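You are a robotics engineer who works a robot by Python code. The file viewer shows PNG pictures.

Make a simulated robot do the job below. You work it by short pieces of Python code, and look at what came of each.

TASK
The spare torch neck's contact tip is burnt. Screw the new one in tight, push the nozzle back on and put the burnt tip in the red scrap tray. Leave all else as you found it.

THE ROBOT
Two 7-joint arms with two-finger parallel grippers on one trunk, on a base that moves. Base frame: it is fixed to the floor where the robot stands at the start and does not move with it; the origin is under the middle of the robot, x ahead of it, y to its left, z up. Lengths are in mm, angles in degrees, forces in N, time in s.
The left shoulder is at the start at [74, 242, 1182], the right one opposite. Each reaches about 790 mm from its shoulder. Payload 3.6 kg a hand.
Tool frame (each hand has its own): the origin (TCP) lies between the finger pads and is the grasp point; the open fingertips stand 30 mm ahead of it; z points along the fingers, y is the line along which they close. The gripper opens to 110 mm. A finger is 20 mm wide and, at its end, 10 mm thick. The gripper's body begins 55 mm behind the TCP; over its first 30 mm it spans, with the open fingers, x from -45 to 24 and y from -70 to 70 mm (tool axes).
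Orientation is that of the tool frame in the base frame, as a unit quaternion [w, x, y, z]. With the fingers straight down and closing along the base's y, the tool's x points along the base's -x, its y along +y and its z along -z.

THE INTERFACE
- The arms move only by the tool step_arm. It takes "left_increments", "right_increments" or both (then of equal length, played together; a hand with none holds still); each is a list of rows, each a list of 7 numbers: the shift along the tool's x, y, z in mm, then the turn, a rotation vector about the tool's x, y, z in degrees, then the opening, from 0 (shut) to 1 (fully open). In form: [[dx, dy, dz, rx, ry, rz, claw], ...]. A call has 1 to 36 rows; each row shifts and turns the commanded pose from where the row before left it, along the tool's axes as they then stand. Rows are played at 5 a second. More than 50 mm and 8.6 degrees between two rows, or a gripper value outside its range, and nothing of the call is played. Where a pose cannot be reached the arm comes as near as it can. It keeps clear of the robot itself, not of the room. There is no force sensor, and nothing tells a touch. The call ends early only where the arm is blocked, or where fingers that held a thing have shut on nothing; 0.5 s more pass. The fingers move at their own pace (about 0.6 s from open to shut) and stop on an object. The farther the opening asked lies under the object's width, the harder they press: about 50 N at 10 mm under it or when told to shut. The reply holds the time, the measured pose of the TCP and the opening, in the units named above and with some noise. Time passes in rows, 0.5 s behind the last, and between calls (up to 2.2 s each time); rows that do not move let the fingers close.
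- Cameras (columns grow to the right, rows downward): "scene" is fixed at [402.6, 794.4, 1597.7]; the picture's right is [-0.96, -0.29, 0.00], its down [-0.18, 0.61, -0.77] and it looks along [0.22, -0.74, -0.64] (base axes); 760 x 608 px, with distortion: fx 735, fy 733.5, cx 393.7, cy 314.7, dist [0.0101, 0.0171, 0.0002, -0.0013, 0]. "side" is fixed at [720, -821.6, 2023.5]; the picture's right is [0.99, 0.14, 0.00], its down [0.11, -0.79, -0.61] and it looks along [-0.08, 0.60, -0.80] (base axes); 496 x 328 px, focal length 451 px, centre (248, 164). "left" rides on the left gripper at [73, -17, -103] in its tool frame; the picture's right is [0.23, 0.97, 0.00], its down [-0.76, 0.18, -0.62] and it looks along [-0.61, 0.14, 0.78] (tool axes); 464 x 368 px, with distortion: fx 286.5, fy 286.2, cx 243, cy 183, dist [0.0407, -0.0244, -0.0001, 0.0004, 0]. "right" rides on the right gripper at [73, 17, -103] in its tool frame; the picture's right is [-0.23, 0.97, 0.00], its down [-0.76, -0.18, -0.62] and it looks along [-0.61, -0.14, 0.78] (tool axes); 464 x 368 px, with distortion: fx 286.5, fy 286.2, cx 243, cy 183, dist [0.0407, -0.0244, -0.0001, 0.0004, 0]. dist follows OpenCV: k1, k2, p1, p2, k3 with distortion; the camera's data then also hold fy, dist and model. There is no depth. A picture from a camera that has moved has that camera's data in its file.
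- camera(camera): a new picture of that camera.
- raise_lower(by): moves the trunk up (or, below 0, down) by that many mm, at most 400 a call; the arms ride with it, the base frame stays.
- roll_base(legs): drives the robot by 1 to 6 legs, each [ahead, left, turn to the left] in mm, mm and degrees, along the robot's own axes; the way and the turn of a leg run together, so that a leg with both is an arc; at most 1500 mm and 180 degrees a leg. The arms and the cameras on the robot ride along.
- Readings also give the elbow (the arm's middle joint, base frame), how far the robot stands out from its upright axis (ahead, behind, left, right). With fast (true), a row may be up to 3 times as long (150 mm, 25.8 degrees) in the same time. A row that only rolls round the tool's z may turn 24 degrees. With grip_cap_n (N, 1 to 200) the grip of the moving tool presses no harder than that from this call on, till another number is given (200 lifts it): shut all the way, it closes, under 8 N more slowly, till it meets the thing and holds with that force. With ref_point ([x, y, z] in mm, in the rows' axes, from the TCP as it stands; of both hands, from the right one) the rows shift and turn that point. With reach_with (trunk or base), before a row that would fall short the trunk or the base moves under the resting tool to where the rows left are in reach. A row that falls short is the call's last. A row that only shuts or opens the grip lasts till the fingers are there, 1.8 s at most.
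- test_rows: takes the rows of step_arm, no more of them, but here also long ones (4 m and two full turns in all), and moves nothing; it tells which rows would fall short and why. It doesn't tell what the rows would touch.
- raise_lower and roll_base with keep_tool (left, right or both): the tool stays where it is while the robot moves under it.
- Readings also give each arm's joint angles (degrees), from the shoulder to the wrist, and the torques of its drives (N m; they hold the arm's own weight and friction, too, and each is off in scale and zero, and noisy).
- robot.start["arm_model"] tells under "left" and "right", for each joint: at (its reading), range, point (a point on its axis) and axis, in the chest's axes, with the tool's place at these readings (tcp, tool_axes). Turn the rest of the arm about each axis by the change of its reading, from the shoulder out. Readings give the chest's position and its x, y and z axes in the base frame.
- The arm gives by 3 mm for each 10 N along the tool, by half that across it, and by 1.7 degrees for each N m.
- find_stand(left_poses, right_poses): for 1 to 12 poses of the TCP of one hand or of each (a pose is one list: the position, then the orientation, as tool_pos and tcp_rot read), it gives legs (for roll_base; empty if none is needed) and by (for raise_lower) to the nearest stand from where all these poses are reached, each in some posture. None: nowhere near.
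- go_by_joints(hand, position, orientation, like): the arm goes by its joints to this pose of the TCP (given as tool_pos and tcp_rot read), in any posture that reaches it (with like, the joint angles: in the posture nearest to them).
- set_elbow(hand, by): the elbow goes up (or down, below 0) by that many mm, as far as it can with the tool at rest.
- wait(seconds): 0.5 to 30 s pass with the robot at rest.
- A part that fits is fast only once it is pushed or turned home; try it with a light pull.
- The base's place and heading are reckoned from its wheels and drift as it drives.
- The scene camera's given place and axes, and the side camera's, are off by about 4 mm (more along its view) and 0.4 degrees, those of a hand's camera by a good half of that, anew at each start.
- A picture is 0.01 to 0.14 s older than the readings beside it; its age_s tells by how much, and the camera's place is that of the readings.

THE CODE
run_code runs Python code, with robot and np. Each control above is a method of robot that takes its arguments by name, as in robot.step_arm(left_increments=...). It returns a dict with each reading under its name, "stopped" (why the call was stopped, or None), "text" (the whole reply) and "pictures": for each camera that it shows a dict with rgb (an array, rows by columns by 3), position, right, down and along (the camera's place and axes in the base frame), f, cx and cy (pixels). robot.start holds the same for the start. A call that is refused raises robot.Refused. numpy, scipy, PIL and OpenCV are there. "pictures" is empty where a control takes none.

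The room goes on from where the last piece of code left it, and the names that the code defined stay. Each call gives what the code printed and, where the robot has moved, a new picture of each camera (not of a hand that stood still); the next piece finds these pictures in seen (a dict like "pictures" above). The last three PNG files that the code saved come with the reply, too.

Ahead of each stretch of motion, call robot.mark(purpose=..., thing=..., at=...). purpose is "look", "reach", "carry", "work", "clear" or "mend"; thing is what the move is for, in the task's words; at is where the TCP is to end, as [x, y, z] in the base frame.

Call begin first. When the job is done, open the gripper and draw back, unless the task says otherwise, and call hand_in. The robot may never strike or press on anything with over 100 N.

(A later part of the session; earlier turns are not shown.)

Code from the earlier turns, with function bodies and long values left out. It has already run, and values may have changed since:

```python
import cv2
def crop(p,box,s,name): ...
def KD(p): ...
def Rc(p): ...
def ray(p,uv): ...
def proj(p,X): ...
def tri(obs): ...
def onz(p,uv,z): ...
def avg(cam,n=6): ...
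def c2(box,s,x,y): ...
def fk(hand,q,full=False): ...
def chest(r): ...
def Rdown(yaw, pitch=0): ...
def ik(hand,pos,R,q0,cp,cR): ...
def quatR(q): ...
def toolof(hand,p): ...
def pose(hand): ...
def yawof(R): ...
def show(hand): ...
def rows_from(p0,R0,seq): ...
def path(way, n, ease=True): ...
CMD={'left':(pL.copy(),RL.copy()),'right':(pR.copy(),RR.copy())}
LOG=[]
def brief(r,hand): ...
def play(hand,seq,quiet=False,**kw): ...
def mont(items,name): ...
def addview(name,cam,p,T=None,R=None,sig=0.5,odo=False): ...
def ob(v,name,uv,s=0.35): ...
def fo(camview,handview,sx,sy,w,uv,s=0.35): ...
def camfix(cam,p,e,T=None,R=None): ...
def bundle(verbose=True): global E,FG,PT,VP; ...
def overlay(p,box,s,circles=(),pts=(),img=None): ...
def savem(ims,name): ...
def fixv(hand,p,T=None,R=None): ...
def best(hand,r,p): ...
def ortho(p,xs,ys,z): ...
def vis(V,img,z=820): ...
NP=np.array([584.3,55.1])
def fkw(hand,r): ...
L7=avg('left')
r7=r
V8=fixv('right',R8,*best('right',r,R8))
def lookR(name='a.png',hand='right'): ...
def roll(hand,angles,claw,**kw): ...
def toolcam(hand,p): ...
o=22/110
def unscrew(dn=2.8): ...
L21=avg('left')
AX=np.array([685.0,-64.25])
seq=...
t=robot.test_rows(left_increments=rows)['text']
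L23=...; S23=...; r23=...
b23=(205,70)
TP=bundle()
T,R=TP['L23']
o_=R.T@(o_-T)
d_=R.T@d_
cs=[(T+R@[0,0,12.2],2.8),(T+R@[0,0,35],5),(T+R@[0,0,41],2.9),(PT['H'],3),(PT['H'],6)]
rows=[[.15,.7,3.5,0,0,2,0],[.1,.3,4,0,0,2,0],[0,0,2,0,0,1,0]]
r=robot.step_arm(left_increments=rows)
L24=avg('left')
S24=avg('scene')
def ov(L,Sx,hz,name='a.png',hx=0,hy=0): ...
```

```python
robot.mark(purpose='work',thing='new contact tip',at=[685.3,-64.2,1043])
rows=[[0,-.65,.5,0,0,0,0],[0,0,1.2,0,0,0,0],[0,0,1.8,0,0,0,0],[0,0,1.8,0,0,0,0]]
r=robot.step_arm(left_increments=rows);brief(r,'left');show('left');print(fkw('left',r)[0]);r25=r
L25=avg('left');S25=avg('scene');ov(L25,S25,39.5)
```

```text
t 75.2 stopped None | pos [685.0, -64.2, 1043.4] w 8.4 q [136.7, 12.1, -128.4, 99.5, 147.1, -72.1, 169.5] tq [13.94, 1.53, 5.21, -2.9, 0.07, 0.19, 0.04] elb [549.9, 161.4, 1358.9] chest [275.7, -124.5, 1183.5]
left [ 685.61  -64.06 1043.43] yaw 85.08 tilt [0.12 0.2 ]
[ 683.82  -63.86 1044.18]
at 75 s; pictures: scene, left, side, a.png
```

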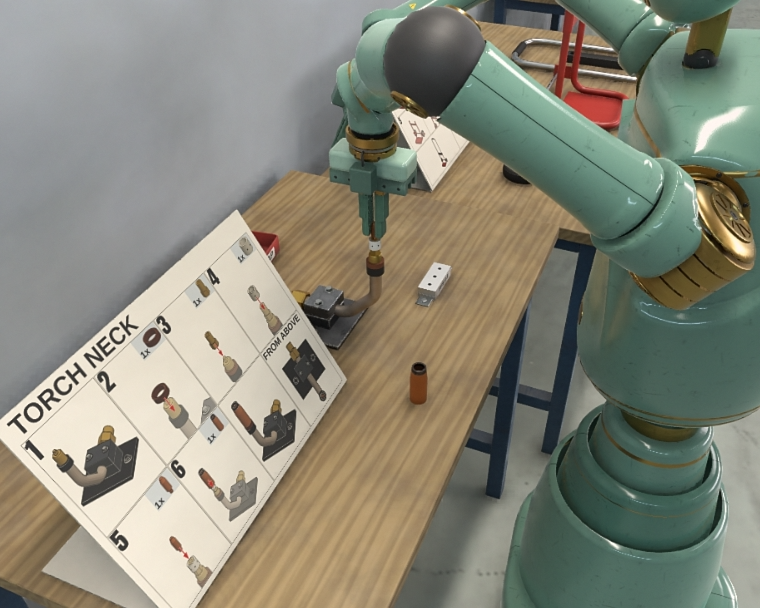

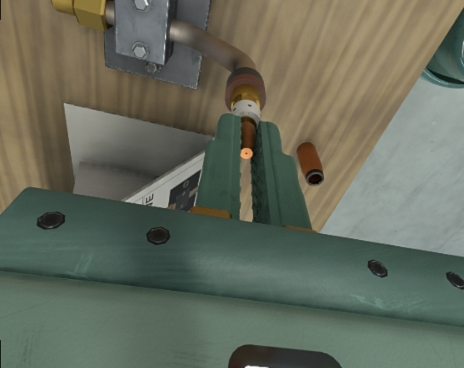

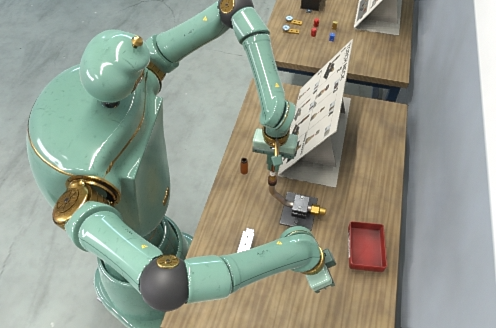

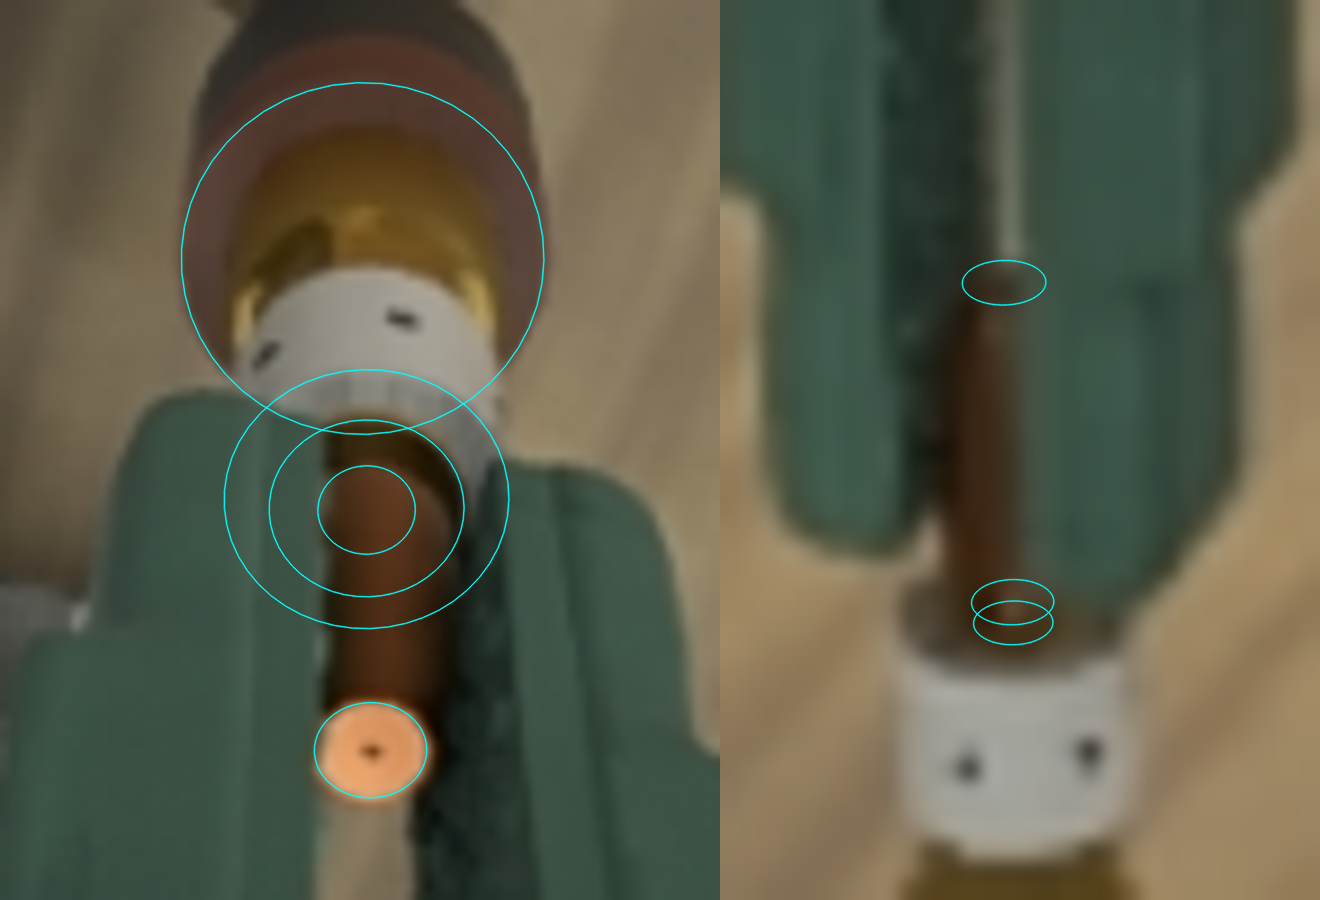

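```python
robot.mark(purpose='work',thing='new contact tip',at=[685.3,-64.2,1042.5])
rows=[[.3,0,1.8,0,0,0,0]]+[[0,0,0,0,0,a,0] for a in [6,12,18]+[24]*13+[12]]
t=robot.test_rows(left_increments=rows)['text'];print(t)
if 'every row' in t:
    r=robot.step_arm(left_increments=rows);brief(r,'left');show('left');print(fkw('left',r)[0]);r26=r
    print([l for l in r['text'].split('\n') if 'allow' in l])
    L26=avg('left');S26=avg('scene');ov(L26,S26,38)
```

```text
every row is in reach
t 79.2 stopped None | pos [686.0, -64.8, 1044.0] w 8.4 q [88.4, 18.9, -67.7, 99.3, 139.0, -142.8, -142.2] tq [13.82, -2.52, 6.8, 1.4, -0.25, 0.52, 0.01] elb [595.6, 192.3, 1139.2] chest [275.5, -124.0, 1183.6]
left [ 685.89  -63.62 1043.41] yaw 84.55 tilt [0.12 0.33]
[ 683.94  -63.78 1043.29]
["left joints allow a turn about the tool's z of: [40.0, -360.0]"]
at 79 s; pictures: scene, side, a.png
```

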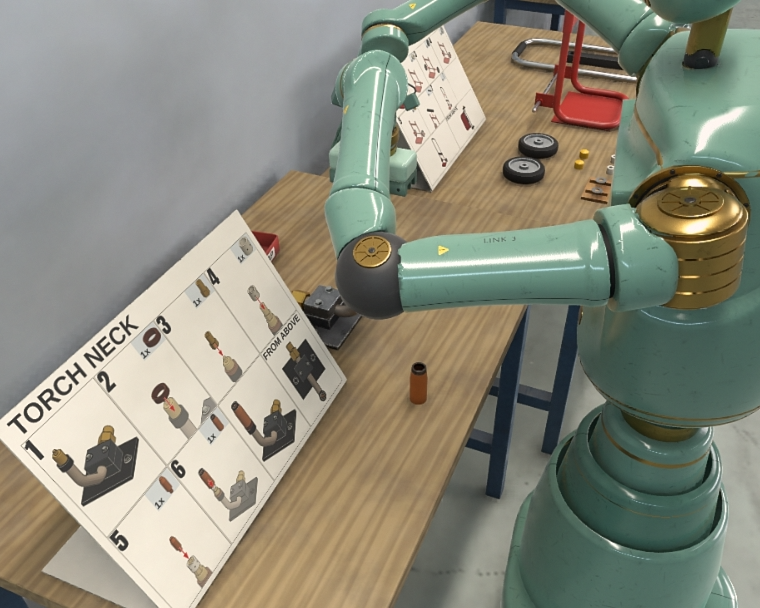

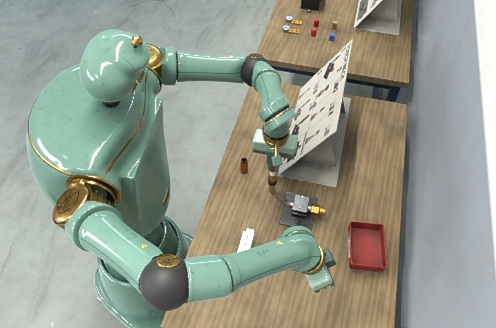

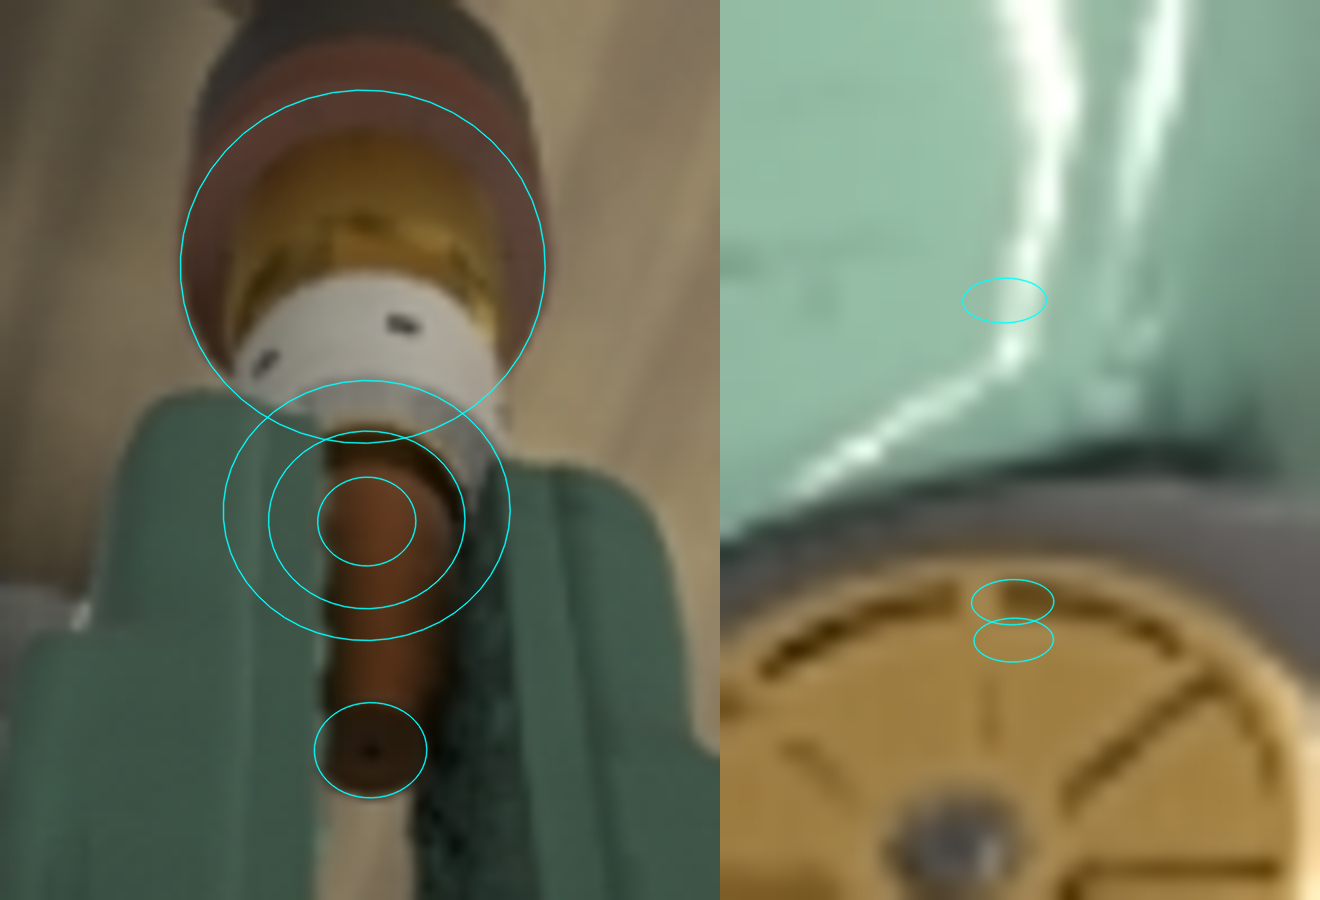

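```python
robot.mark(purpose='work',thing='new contact tip',at=[685.3,-64.2,1043.5])
r=robot.step_arm(left_increments=[[0,0,-2.25,0,0,0,0]]*2);brief(r,'left');show('left');print(fkw('left',r)[0])
L27=avg('left')
mont([(L25,(215,80,275,170),8),(L26,(215,80,275,170),8),(L27,(215,80,275,170),8)],'a.png')
```

```text
t 79.7 stopped None | pos [686.1, -64.7, 1044.0] w 8.4 q [88.6, 19.0, -67.8, 99.5, 139.2, -142.7, -142.0] tq [19.55, -1.06, 10.28, 1.97, -0.16, 0.35, 0.16] elb [596.3, 195.0, 1139.5] chest [278.8, -123.8, 1183.9]
left [ 684.33  -65.08 1042.5 ] yaw 84.56 tilt [-0.08  0.3 ]
[ 686.27  -63.56 1044.08]
at 80 s; pictures: scene, side, a.png
```

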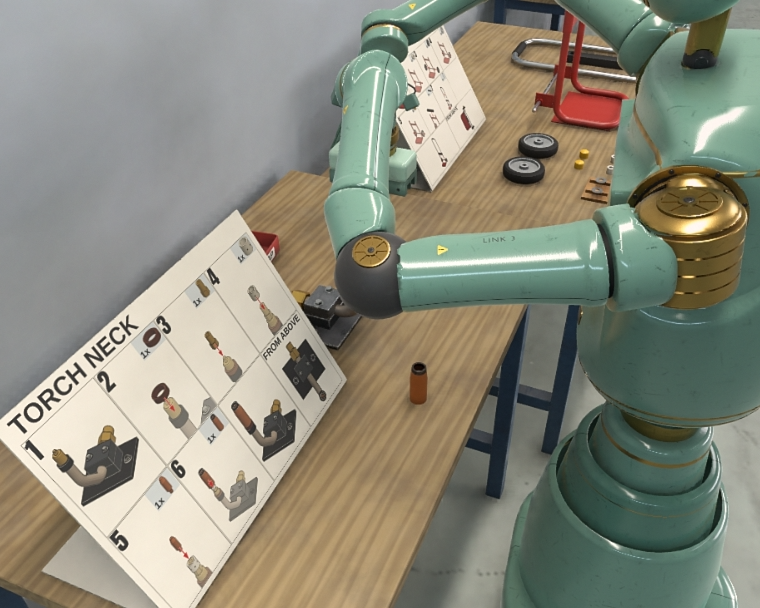

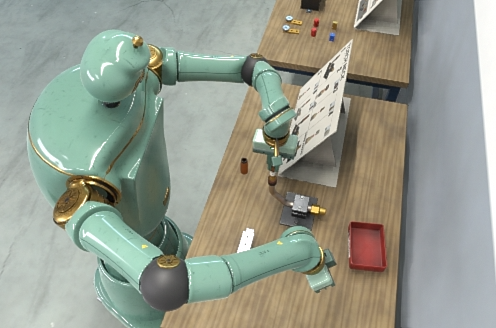

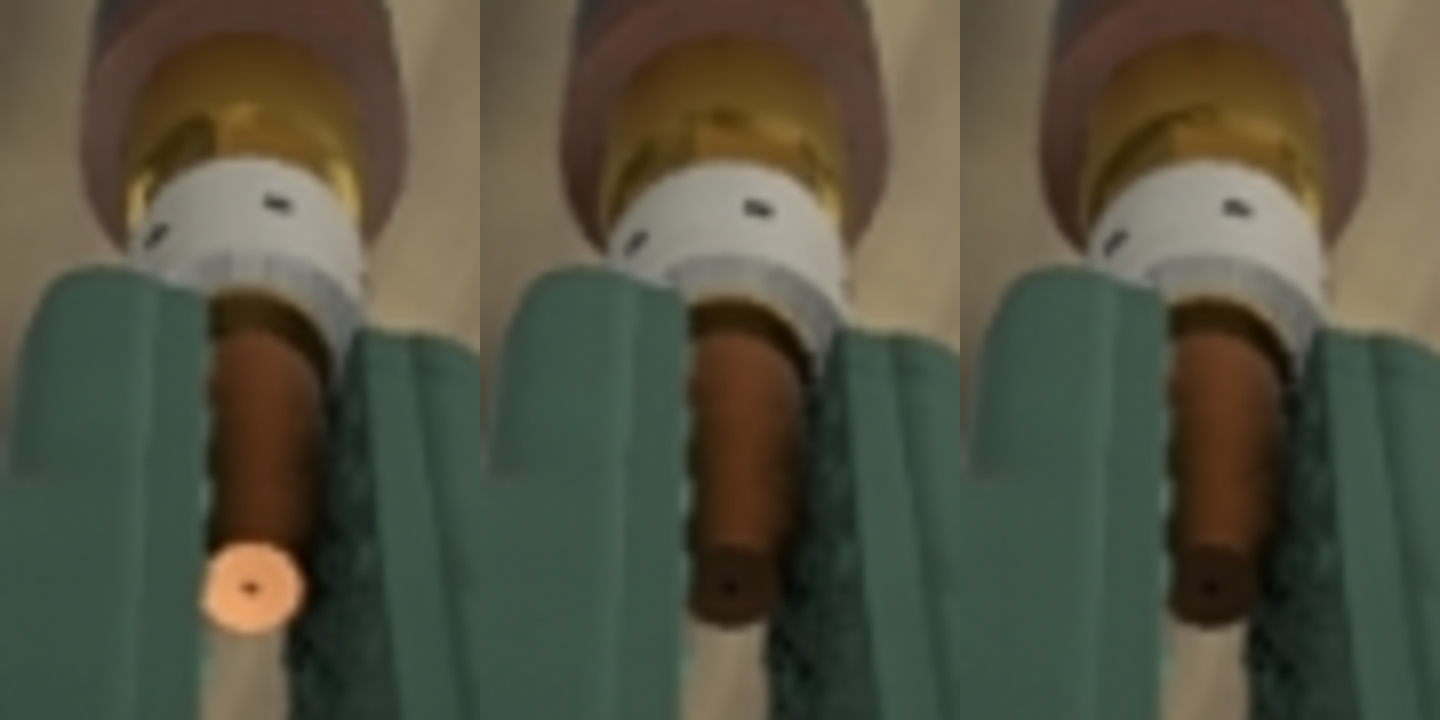

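```python
robot.mark(purpose='work',thing='new contact tip',at=[685.3,-64.2,1040])
rows=[[0,0,3,0,0,0,0],[0,0,0,0,0,0,o],[0,0,2.4,0,0,-8,o]]+[[0,0,0,0,0,-a,o] for a in [24]*14+[12]]+[[0,0,0,0,0,0,0]]
r=robot.step_arm(left_increments=rows);brief(r,'left');show('left')
L28=avg('left');S28=avg('scene');ov(L28,S28,35.2,'b.png')
if r['left_width']>6:
    rows=[[0,0,0,0,0,a,0] for a in [14]+[24]*14+[16]]
    r=robot.step_arm(left_increments=rows);brief(r,'left');show('left')
    L29=avg('left')
    mont([(L27,(215,80,275,170),8),(L28,(215,80,275,170),8),(L29,(215,80,275,170),8)],'a.png')
```

```text
t 84.4 stopped None | pos [686.8, -64.5, 1041.5] w 8.4 q [137.9, 10.8, -130.8, 99.4, 148.8, -69.5, 162.4] tq [14.63, 2.47, 5.46, -3.88, -0.28, 0.55, 0.05] elb [547.6, 154.5, 1361.6] chest [277.1, -123.3, 1183.8]
left [ 685.88  -64.52 1041.02] yaw 80.73 tilt [-0.14 -0.23]
t 88.1 stopped None | pos [686.6, -64.0, 1040.6] w 8.4 q [86.1, 18.3, -65.3, 99.5, 139.6, -146.1, -150.2] tq [14.62, -0.71, 6.94, 1.19, -0.56, -0.07, 0.13] elb [592.0, 190.8, 1126.9] chest [276.8, -123.3, 1184.1]
left [ 685.13  -65.   1040.85] yaw 74.58 tilt [-0.06 -0.11]
at 88 s; pictures: scene, left, side, b.png, a.png
```

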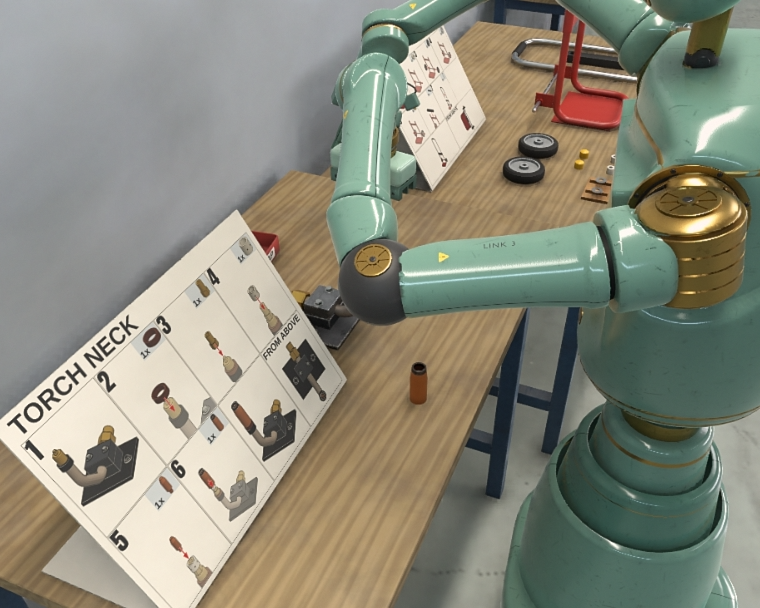

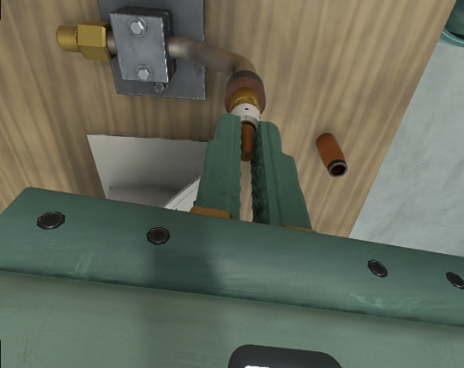

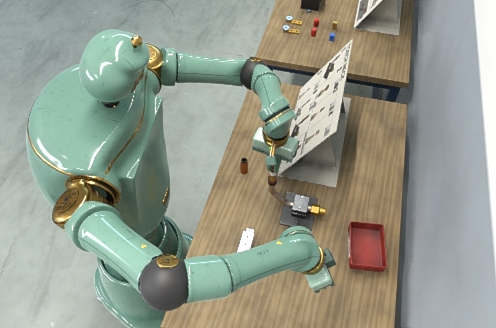

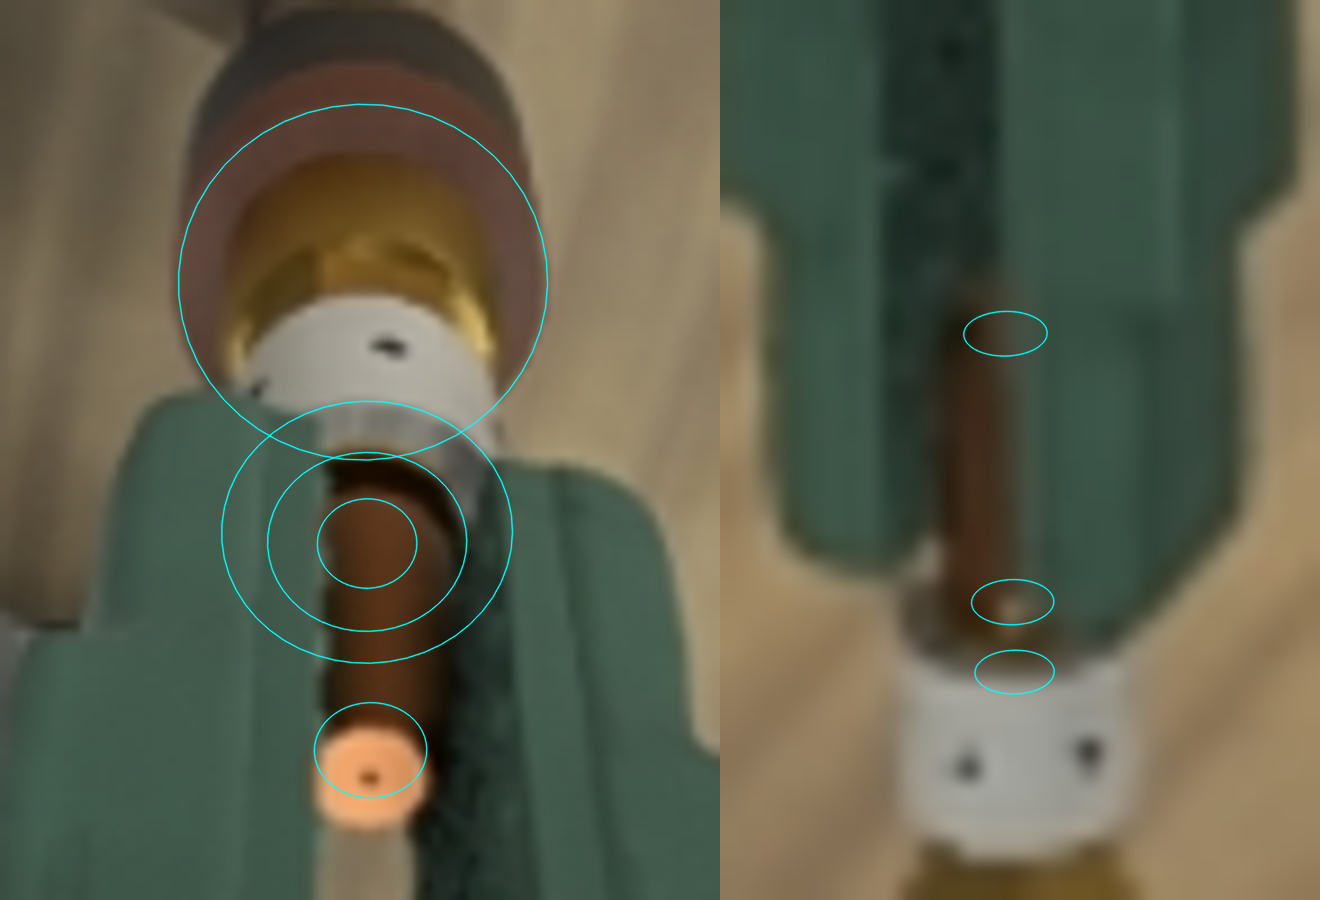

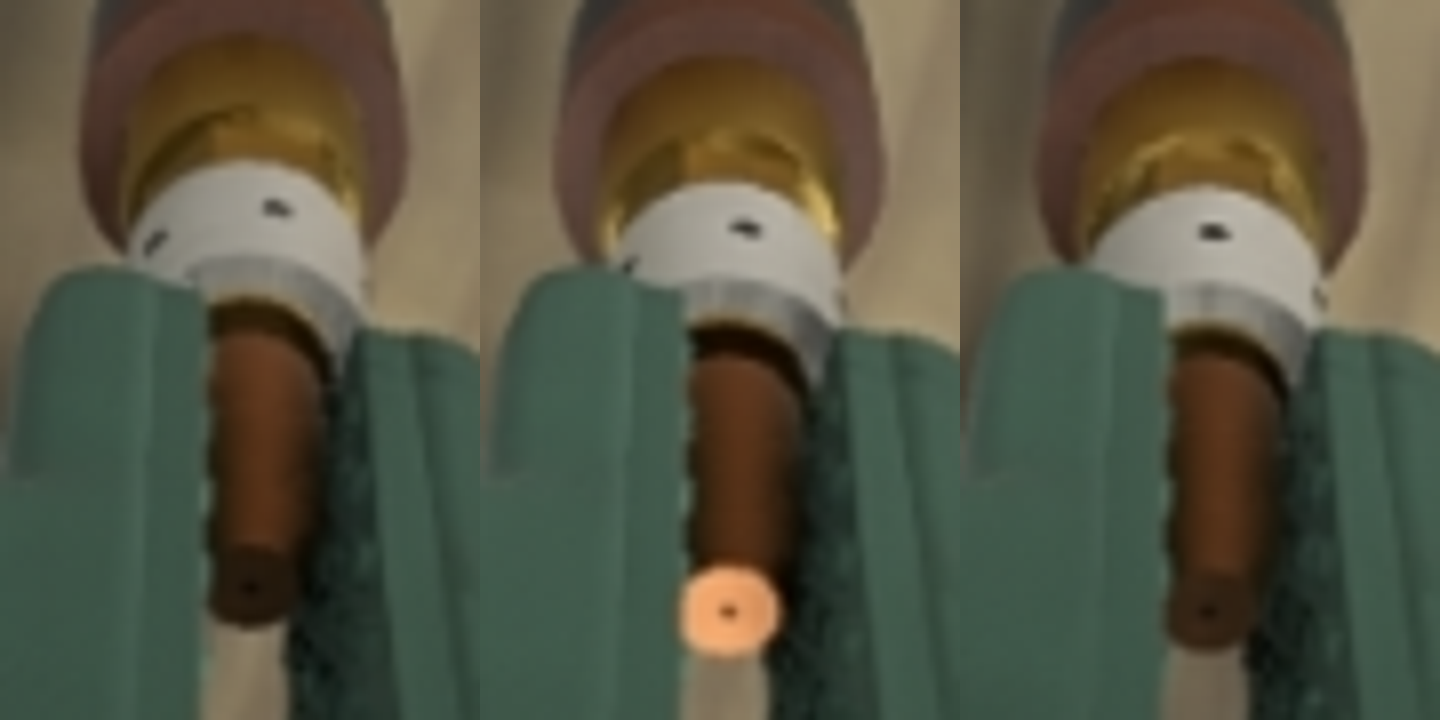

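```python
robot.mark(purpose='work',thing='new contact tip',at=[685.3,-64.2,1039.5])
rows=[[0,0,0,0,0,0,o],[.15,.6,1.2,0,0,-8,o]]+[[0,0,0,0,0,-a,o] for a in [24]*14+[22]]+[[0,0,0,0,0,0,0]]
r=robot.step_arm(left_increments=rows);brief(r,'left');show('left')
L30=avg('left');S30=avg('scene')
if r['left_width']>6:
    rows=[[0,0,0,0,0,a,0] for a in [14]+[24]*14+[16]]
    r=robot.step_arm(left_increments=rows);brief(r,'left');show('left')
    L31=avg('left')
    mont([(L29,(215,80,275,170),8),(L30,(215,80,275,170),8),(L31,(215,80,275,170),8)],'a.png')
```

```text
t 92.6 stopped None | pos [686.5, -64.2, 1040.1] w 8.4 q [137.3, 10.9, -130.1, 99.4, 148.0, -70.3, 163.9] tq [12.96, 1.09, 5.0, -2.08, 0.12, 0.19, 0.01] elb [551.8, 153.1, 1361.6] chest [277.4, -123.3, 1183.9]
left [ 685.32  -64.03 1039.59] yaw 80.99 tilt [-0.21  0.28]
t 96.2 stopped None | pos [685.4, -64.4, 1040.1] w 8.4 q [87.2, 18.8, -67.0, 99.7, 138.2, -143.2, -151.7] tq [15.26, -1.77, 7.85, 1.86, 0.14, 0.34, 0.06] elb [594.3, 196.3, 1132.7] chest [277.4, -123.1, 1183.8]
left [ 686.45  -64.68 1039.68] yaw 74.84 tilt [0.14 0.06]
at 96 s; pictures: scene, side, a.png
```

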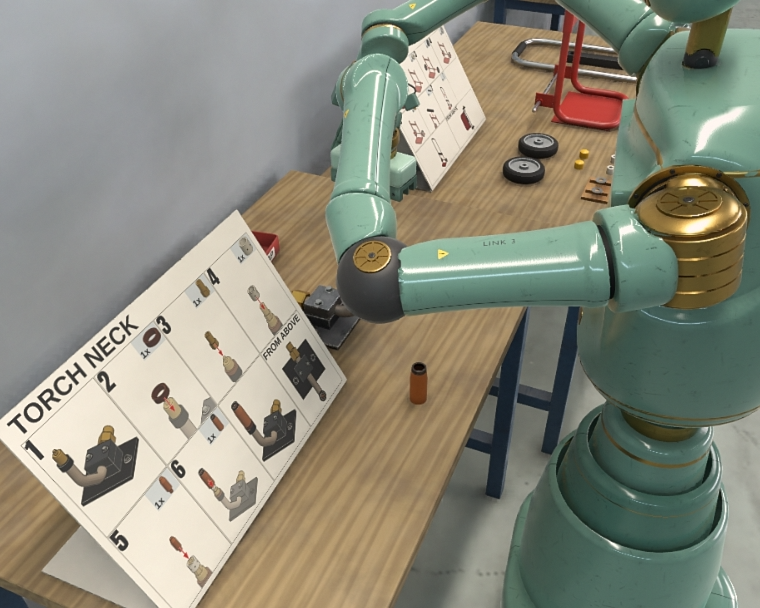

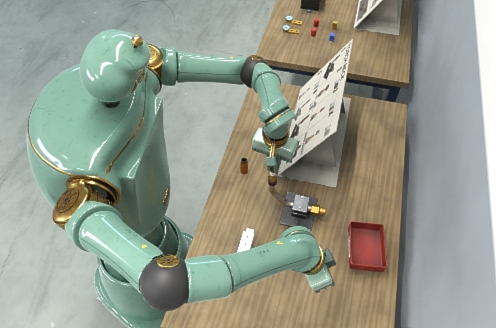

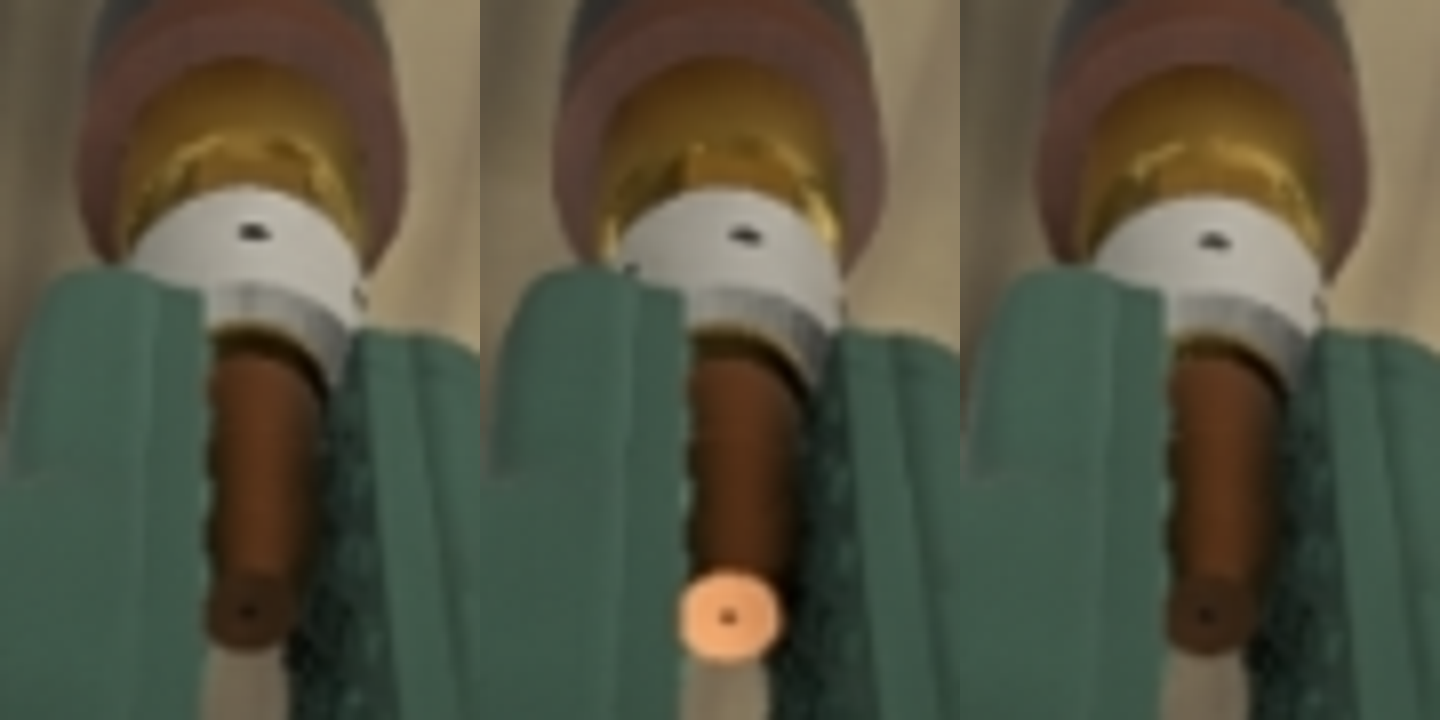

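```python
robot.mark(purpose='work',thing='new contact tip',at=[685.3,-64.2,1038.5])
rows=[[0,0,0,0,0,0,o],[0,0,.9,0,0,-8,o]]+[[0,0,0,0,0,-a,o] for a in [24]*14+[22]]+[[0,0,0,0,0,0,0]]
r=robot.step_arm(left_increments=rows);brief(r,'left');show('left')
L32=avg('left');S32=avg('scene');Ls=[L32];tot=1092
for piece in ([14]+[24]*8+[18],[16,16,16],[16,16,16],[16,16,16]):
    r=robot.step_arm(left_increments=[[0,0,0,0,0,a,0] for a in piece]);tot+=sum(piece);print(tot);brief(r,'left');show('left')
    Ls.append(avg('left'))
    if r['stopped'] or r['left_joint torques'][6]<-0.12: break
mont([(l,(220,90,270,170),6) for l in Ls],'a.png')
```

```text
t 100.8 stopped None | pos [685.5, -64.2, 1040.5] w 8.3 q [136.3, 11.6, -129.1, 99.3, 147.2, -71.1, 164.8] tq [13.42, 0.86, 4.71, -2.29, -0.08, 0.26, 0.02] elb [551.5, 157.0, 1355.9] chest [277.4, -124.3, 1184.7]
left [ 684.66  -65.29 1038.62] yaw 81.09 tilt [-0.33  0.14]
1316
t 103.2 stopped None | pos [685.4, -64.0, 1040.1] w 8.4 q [99.7, 22.1, -82.8, 99.8, 133.1, -120.3, -24.5] tq [13.46, -1.75, 6.94, 1.27, 0.37, 0.44, 0.05] elb [593.3, 212.4, 1194.1] chest [277.6, -124.1, 1184.8]
left [ 684.92  -63.12 1039.09] yaw -143.45 tilt [0.17 0.07]
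1364
t 104.3 stopped None | pos [685.5, -64.2, 1039.9] w 8.4 q [91.9, 20.5, -73.2, 99.8, 134.9, -133.2, -64.5] tq [13.29, -1.5, 6.8, 1.92, 0.55, 0.64, 0.11] elb [593.6, 202.3, 1156.9] chest [277.2, -123.4, 1185.2]
left [ 685.88  -64.2  1038.88] yaw 168.80 tilt [0.17 0.08]
1412
t 105.4 stopped None | pos [685.4, -64.2, 1039.8] w 8.4 q [88.9, 19.6, -69.3, 99.9, 136.6, -139.2, -108.6] tq [15.02, -1.56, 6.82, 2.61, 0.7, 0.79, 0.04] elb [596.7, 195.7, 1142.4] chest [276.4, -123.7, 1184.1]
left [ 685.33  -65.23 1038.89] yaw 120.66 tilt [0.29 0.06]
1460
t 106.3 stopped None | pos [685.4, -64.3, 1039.8] w 7.9 q [85.3, 18.2, -64.9, 99.8, 139.6, -147.2, -150.6] tq [15.0, -2.02, 7.1, 2.74, 0.38, 0.43, -0.06] elb [593.2, 192.9, 1124.3] chest [276.4, -123.7, 1184.1]
left [ 685.24  -64.37 1038.93] yaw 73.13 tilt [0.11 0.01]
at 106 s; pictures: scene, side, a.png
```

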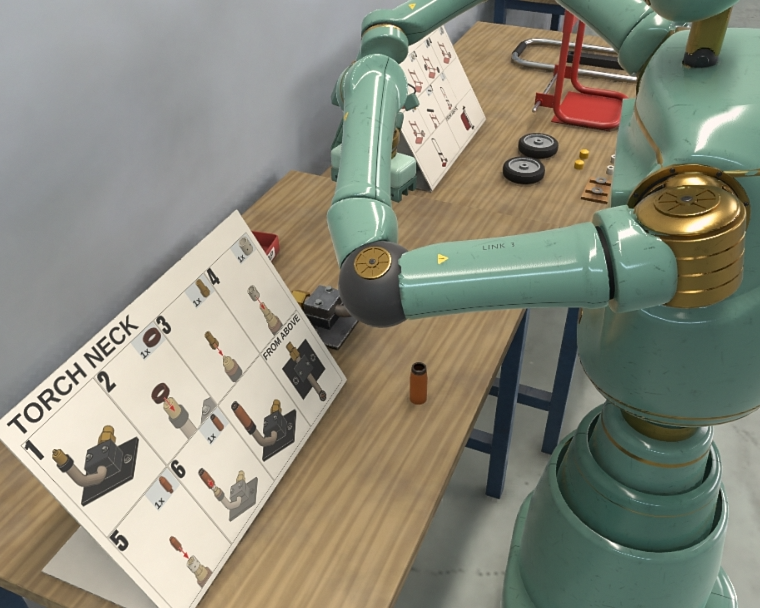

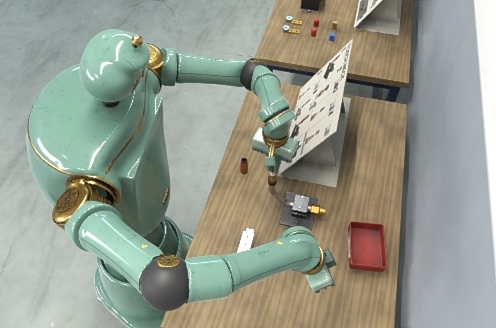

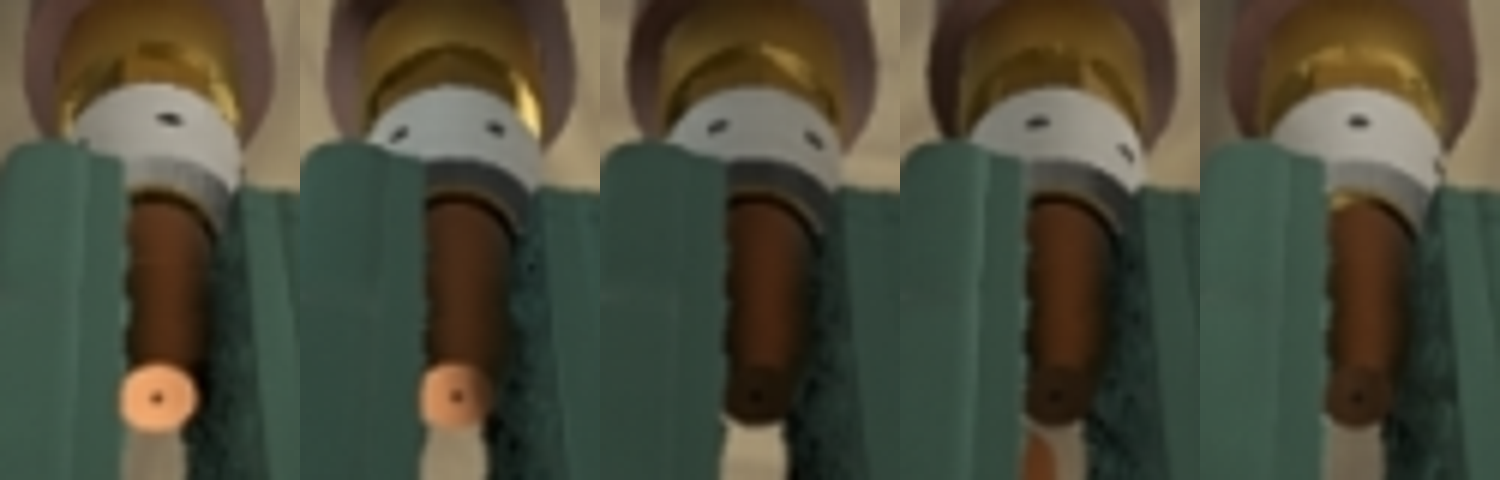

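```python
print([l for l in r['text'].split('\n') if 'allow' in l])
rows=[[0,0,0,0,0,6,0]]*4
t=robot.test_rows(left_increments=rows)['text'];print(t)
if 'every row' in t:
    r=robot.step_arm(left_increments=rows);brief(r,'left');show('left')
    L33=avg('left')
    mont([(l,(225,105,270,170),11) for l in Ls[-2:]+[L33]],'a.png')
```

```text
["left joints allow a turn about the tool's z of: [30.0, -360.0]"]
every row is in reach
t 107.6 stopped None | pos [683.7, -64.9, 1038.5] w 8.3 q [82.7, 16.8, -61.6, 99.6, 143.4, -154.6, -169.3] tq [14.39, -2.18, 6.14, 2.38, 0.04, 0.3, 0.03] elb [592.4, 184.2, 1115.5] chest [276.4, -124.5, 1185.0]
left [ 683.5   -64.78 1039.21] yaw 48.81 tilt [-0.05  0.12]
at 108 s; pictures: scene, left, side, a.png
```

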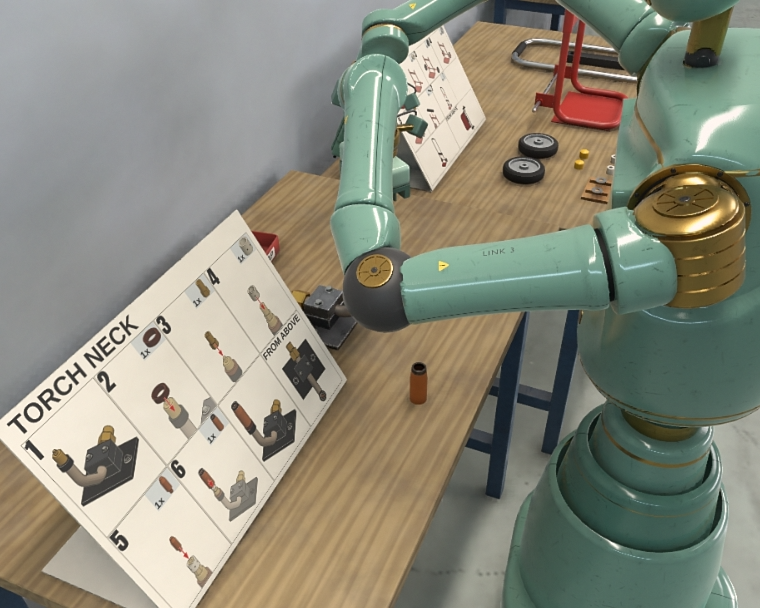

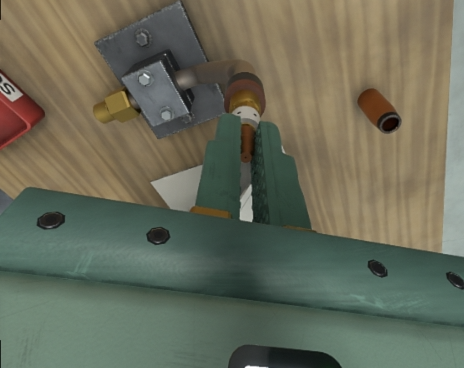

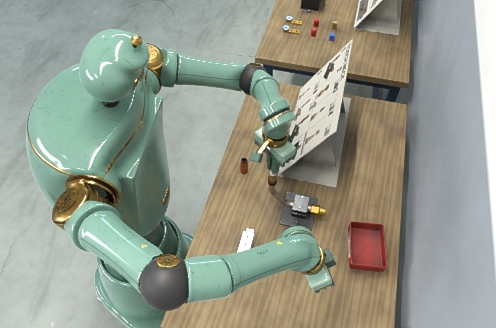

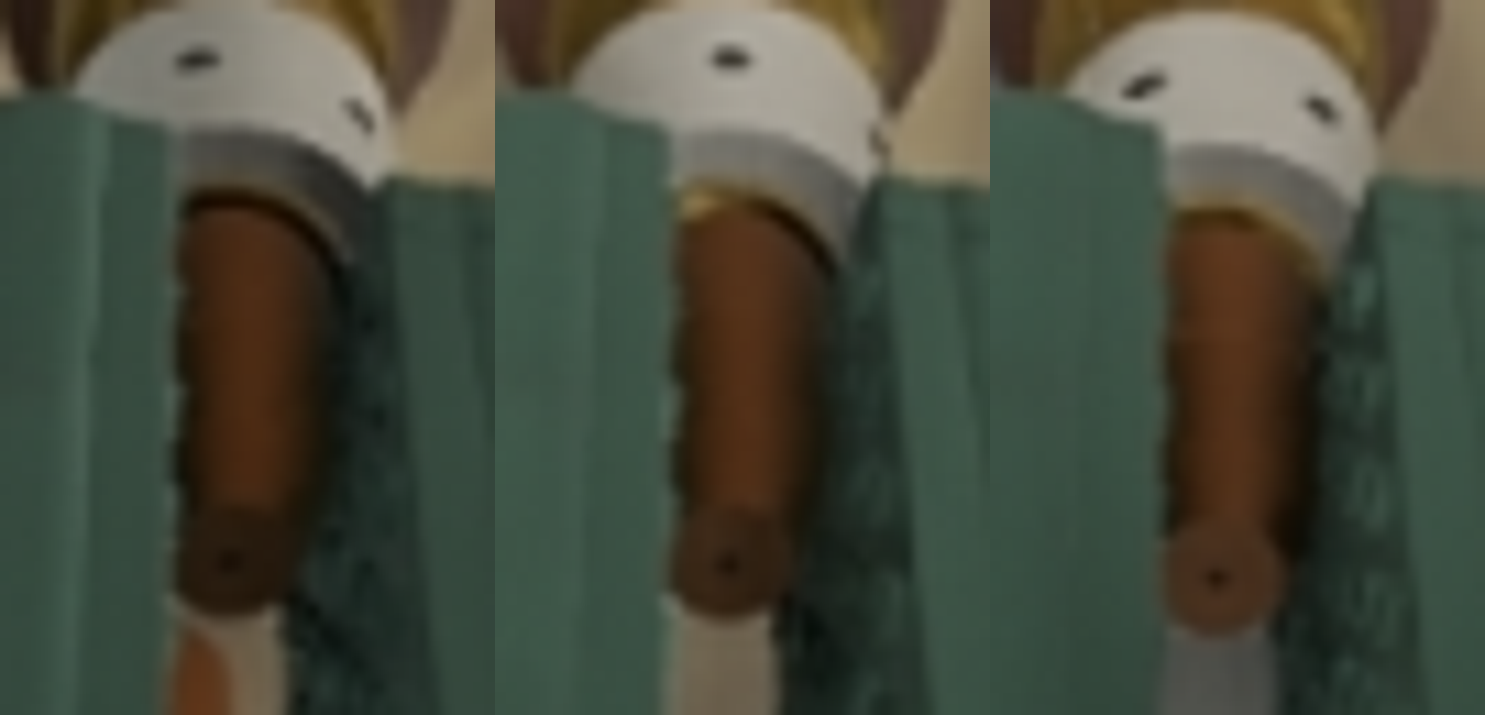

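```python
def avgf(cam,n):
    return np.mean([robot.camera(camera=cam)['pictures'][cam]['rgb'].astype(np.float32) for i in range(n)],0)
F33=avgf('left',30)
def enh(img,box=(232,118,262,168),s=12):
    g=np.log(img[box[1]:box[3],box[0]:box[2]].astype(np.float32).sum(2)+3)
    g=g-cv2.GaussianBlur(g,(1,0),sigmaX=0.01,sigmaY=3)
    g=cv2.resize(g,None,fx=s,fy=s,interpolation=cv2.INTER_CUBIC)
    return np.dstack([np.clip(128+g*900,0,255).astype(np.uint8)]*3)
savem([enh(x,s=8) for x in [L21['rgb'],L32['rgb'],Ls[1]['rgb'],Ls[3]['rgb'],Ls[4]['rgb'],F33]],'a.png')
for h,rr in LOG[-3:]: print(rr['left_joint torques'][6])
```

```text
0.07
0.07
-0.07
at 108 s; pictures: a.png
```

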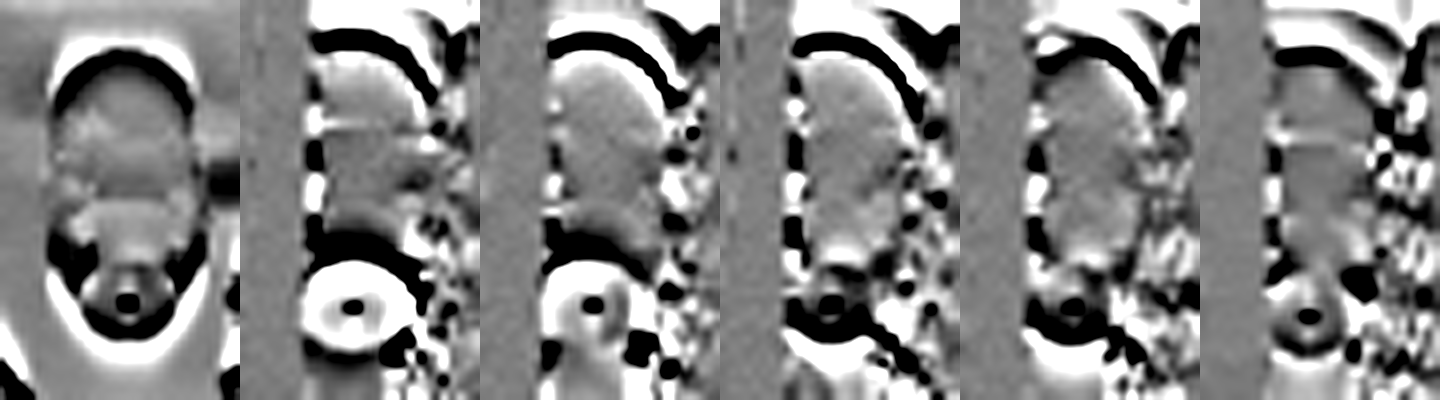

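```python
robot.mark(purpose='work',thing='new contact tip',at=[685.3,-64.2,1038.5])
rows=[[0,0,0,0,0,0,o],[0,0,.5,0,0,-8,o]]+[[0,0,0,0,0,-a,o] for a in [24]*3+[16]]+[[0,0,0,0,0,0,0]]
r=robot.step_arm(left_increments=rows);brief(r,'left');show('left')
Lt=[avg('left')]
for piece in ([8,8,8],[7,7,7],[6,6,6]):
    r=robot.step_arm(left_increments=[[0,0,0,0,0,a,0] for a in piece]);brief(r,'left');show('left')
    Lt.append(avg('left'))
    if r['stopped'] or r['left_joint torques'][6]<-0.15: break
mont([(l,(225,105,270,170),8) for l in Lt],'a.png')
```

```text
t 110.0 stopped None | pos [684.0, -64.4, 1038.4] w 8.3 q [97.3, 21.8, -79.9, 99.9, 133.4, -124.0, -93.7] tq [13.66, -2.15, 6.17, 1.43, 0.36, 0.61, 0.12] elb [597.1, 207.4, 1180.3] chest [276.7, -124.4, 1184.7]
left [ 684.75  -64.68 1037.47] yaw 145.12 tilt [0.34 0.16]
t 111.0 stopped None | pos [684.9, -62.8, 1039.6] w 8.2 q [93.8, 21.1, -75.5, 99.8, 134.7, -130.0, -114.3] tq [14.71, -2.21, 7.13, 0.95, 0.28, 0.52, 0.01] elb [596.3, 203.5, 1164.2] chest [276.9, -124.4, 1184.6]
left [ 685.59  -63.85 1039.1 ] yaw 120.94 tilt [-0.03  0.19]
t 111.9 stopped None | pos [686.5, -64.6, 1038.8] w 8.1 q [89.9, 19.8, -70.7, 99.4, 136.1, -137.1, -130.7] tq [15.19, -2.21, 7.65, 1.46, 0.11, 0.5, -0.03] elb [596.4, 199.5, 1145.4] chest [276.5, -124.1, 1185.1]
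left [ 685.28  -65.77 1038.53] yaw 100.13 tilt [-0.05  0.09]
t 112.8 stopped None | pos [684.8, -66.4, 1038.3] w 8.3 q [87.7, 18.7, -67.9, 99.3, 137.8, -142.2, -145.2] tq [14.1, -1.5, 6.49, 1.96, 0.16, 0.42, -0.06] elb [595.8, 192.6, 1135.5] chest [276.5, -124.4, 1185.2]
left [ 685.87  -66.23 1038.29] yaw 81.92 tilt [0.16 0.39]
at 113 s; pictures: scene, left, side, a.png
```

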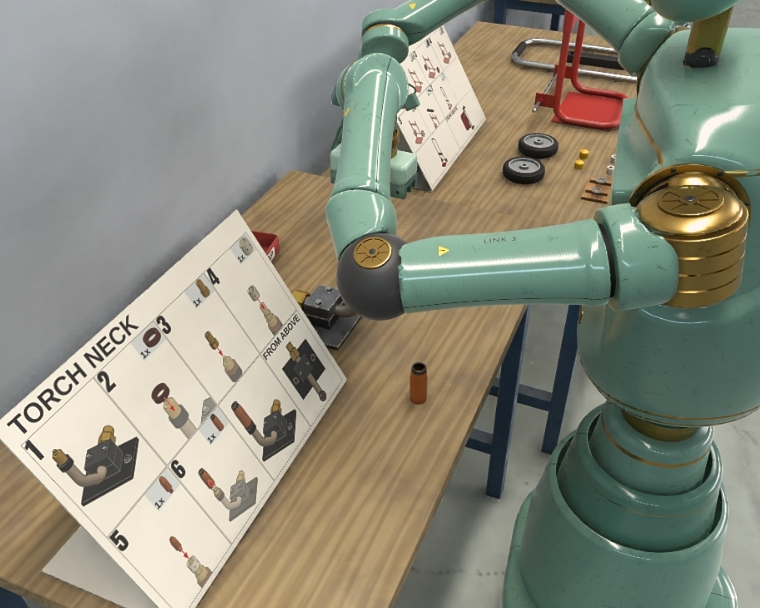

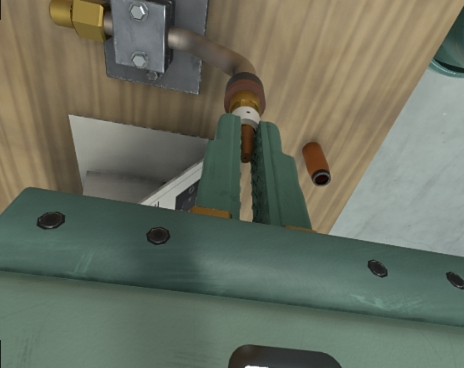

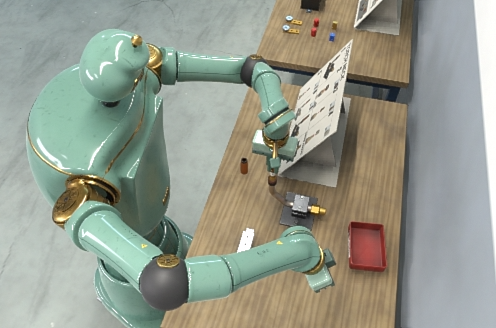

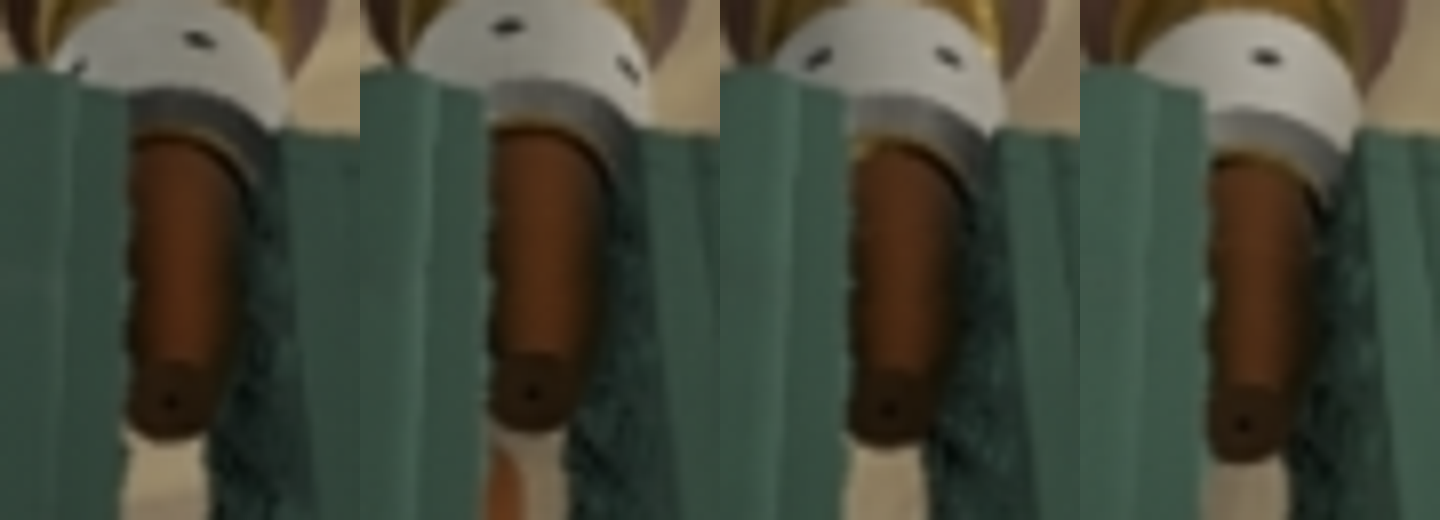

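```python
V7=fixv('left',L7,*best('left',r7,L7))
savem([overlay(V7,(65,15,160,105),7,[([*NP,881],10.7),([*NP,819],12.5)]),overlay(VP['sc'],(400,355,440,412),11,[([*NP,881],10.7),([*NP,819],12.5)],img=S32['rgb'])],'b.png')
CMD['left']=(np.array([685.0,-64.5,1038.2]),Rdown(82))
s0=CMD['left'][0]
seq1=[(s0,Rdown(82),30/110)]+path([[*s0,-278,0,30],[s0[0],s0[1],1072,-264,0,40]],3,ease=False)
seq2=path([[s0[0],s0[1],1072,-264,0,40],[655,-28,1082,-243,0,45],[598,40,1030,-205,0,45],[*NP,930,-170,0,45],[*NP,860,-170,0,42]],18)
rows=rows_from(*CMD['left'],seq1+seq2);print(np.abs(rows).max(0))
t=robot.test_rows(left_increments=rows)['text'];print(t)
if 'every row' in t and np.abs(rows).max(0)[5]<8.6:
    robot.mark(purpose='clear',thing='new contact tip',at=[s0[0],s0[1],1072])
    r=play('left',seq1)
    L34=avg('left');V34=fixv('left',L34,*best('left',r,L34))
    savem([overlay(V34,(215,60,280,145),10),overlay(V8,(215,60,280,145),10)],'a.png')
```

```text
[20.39  7.25 23.31  0.    0.    9.68  0.41]
every row is in reach
at 113 s; pictures: scene, side, b.png
```

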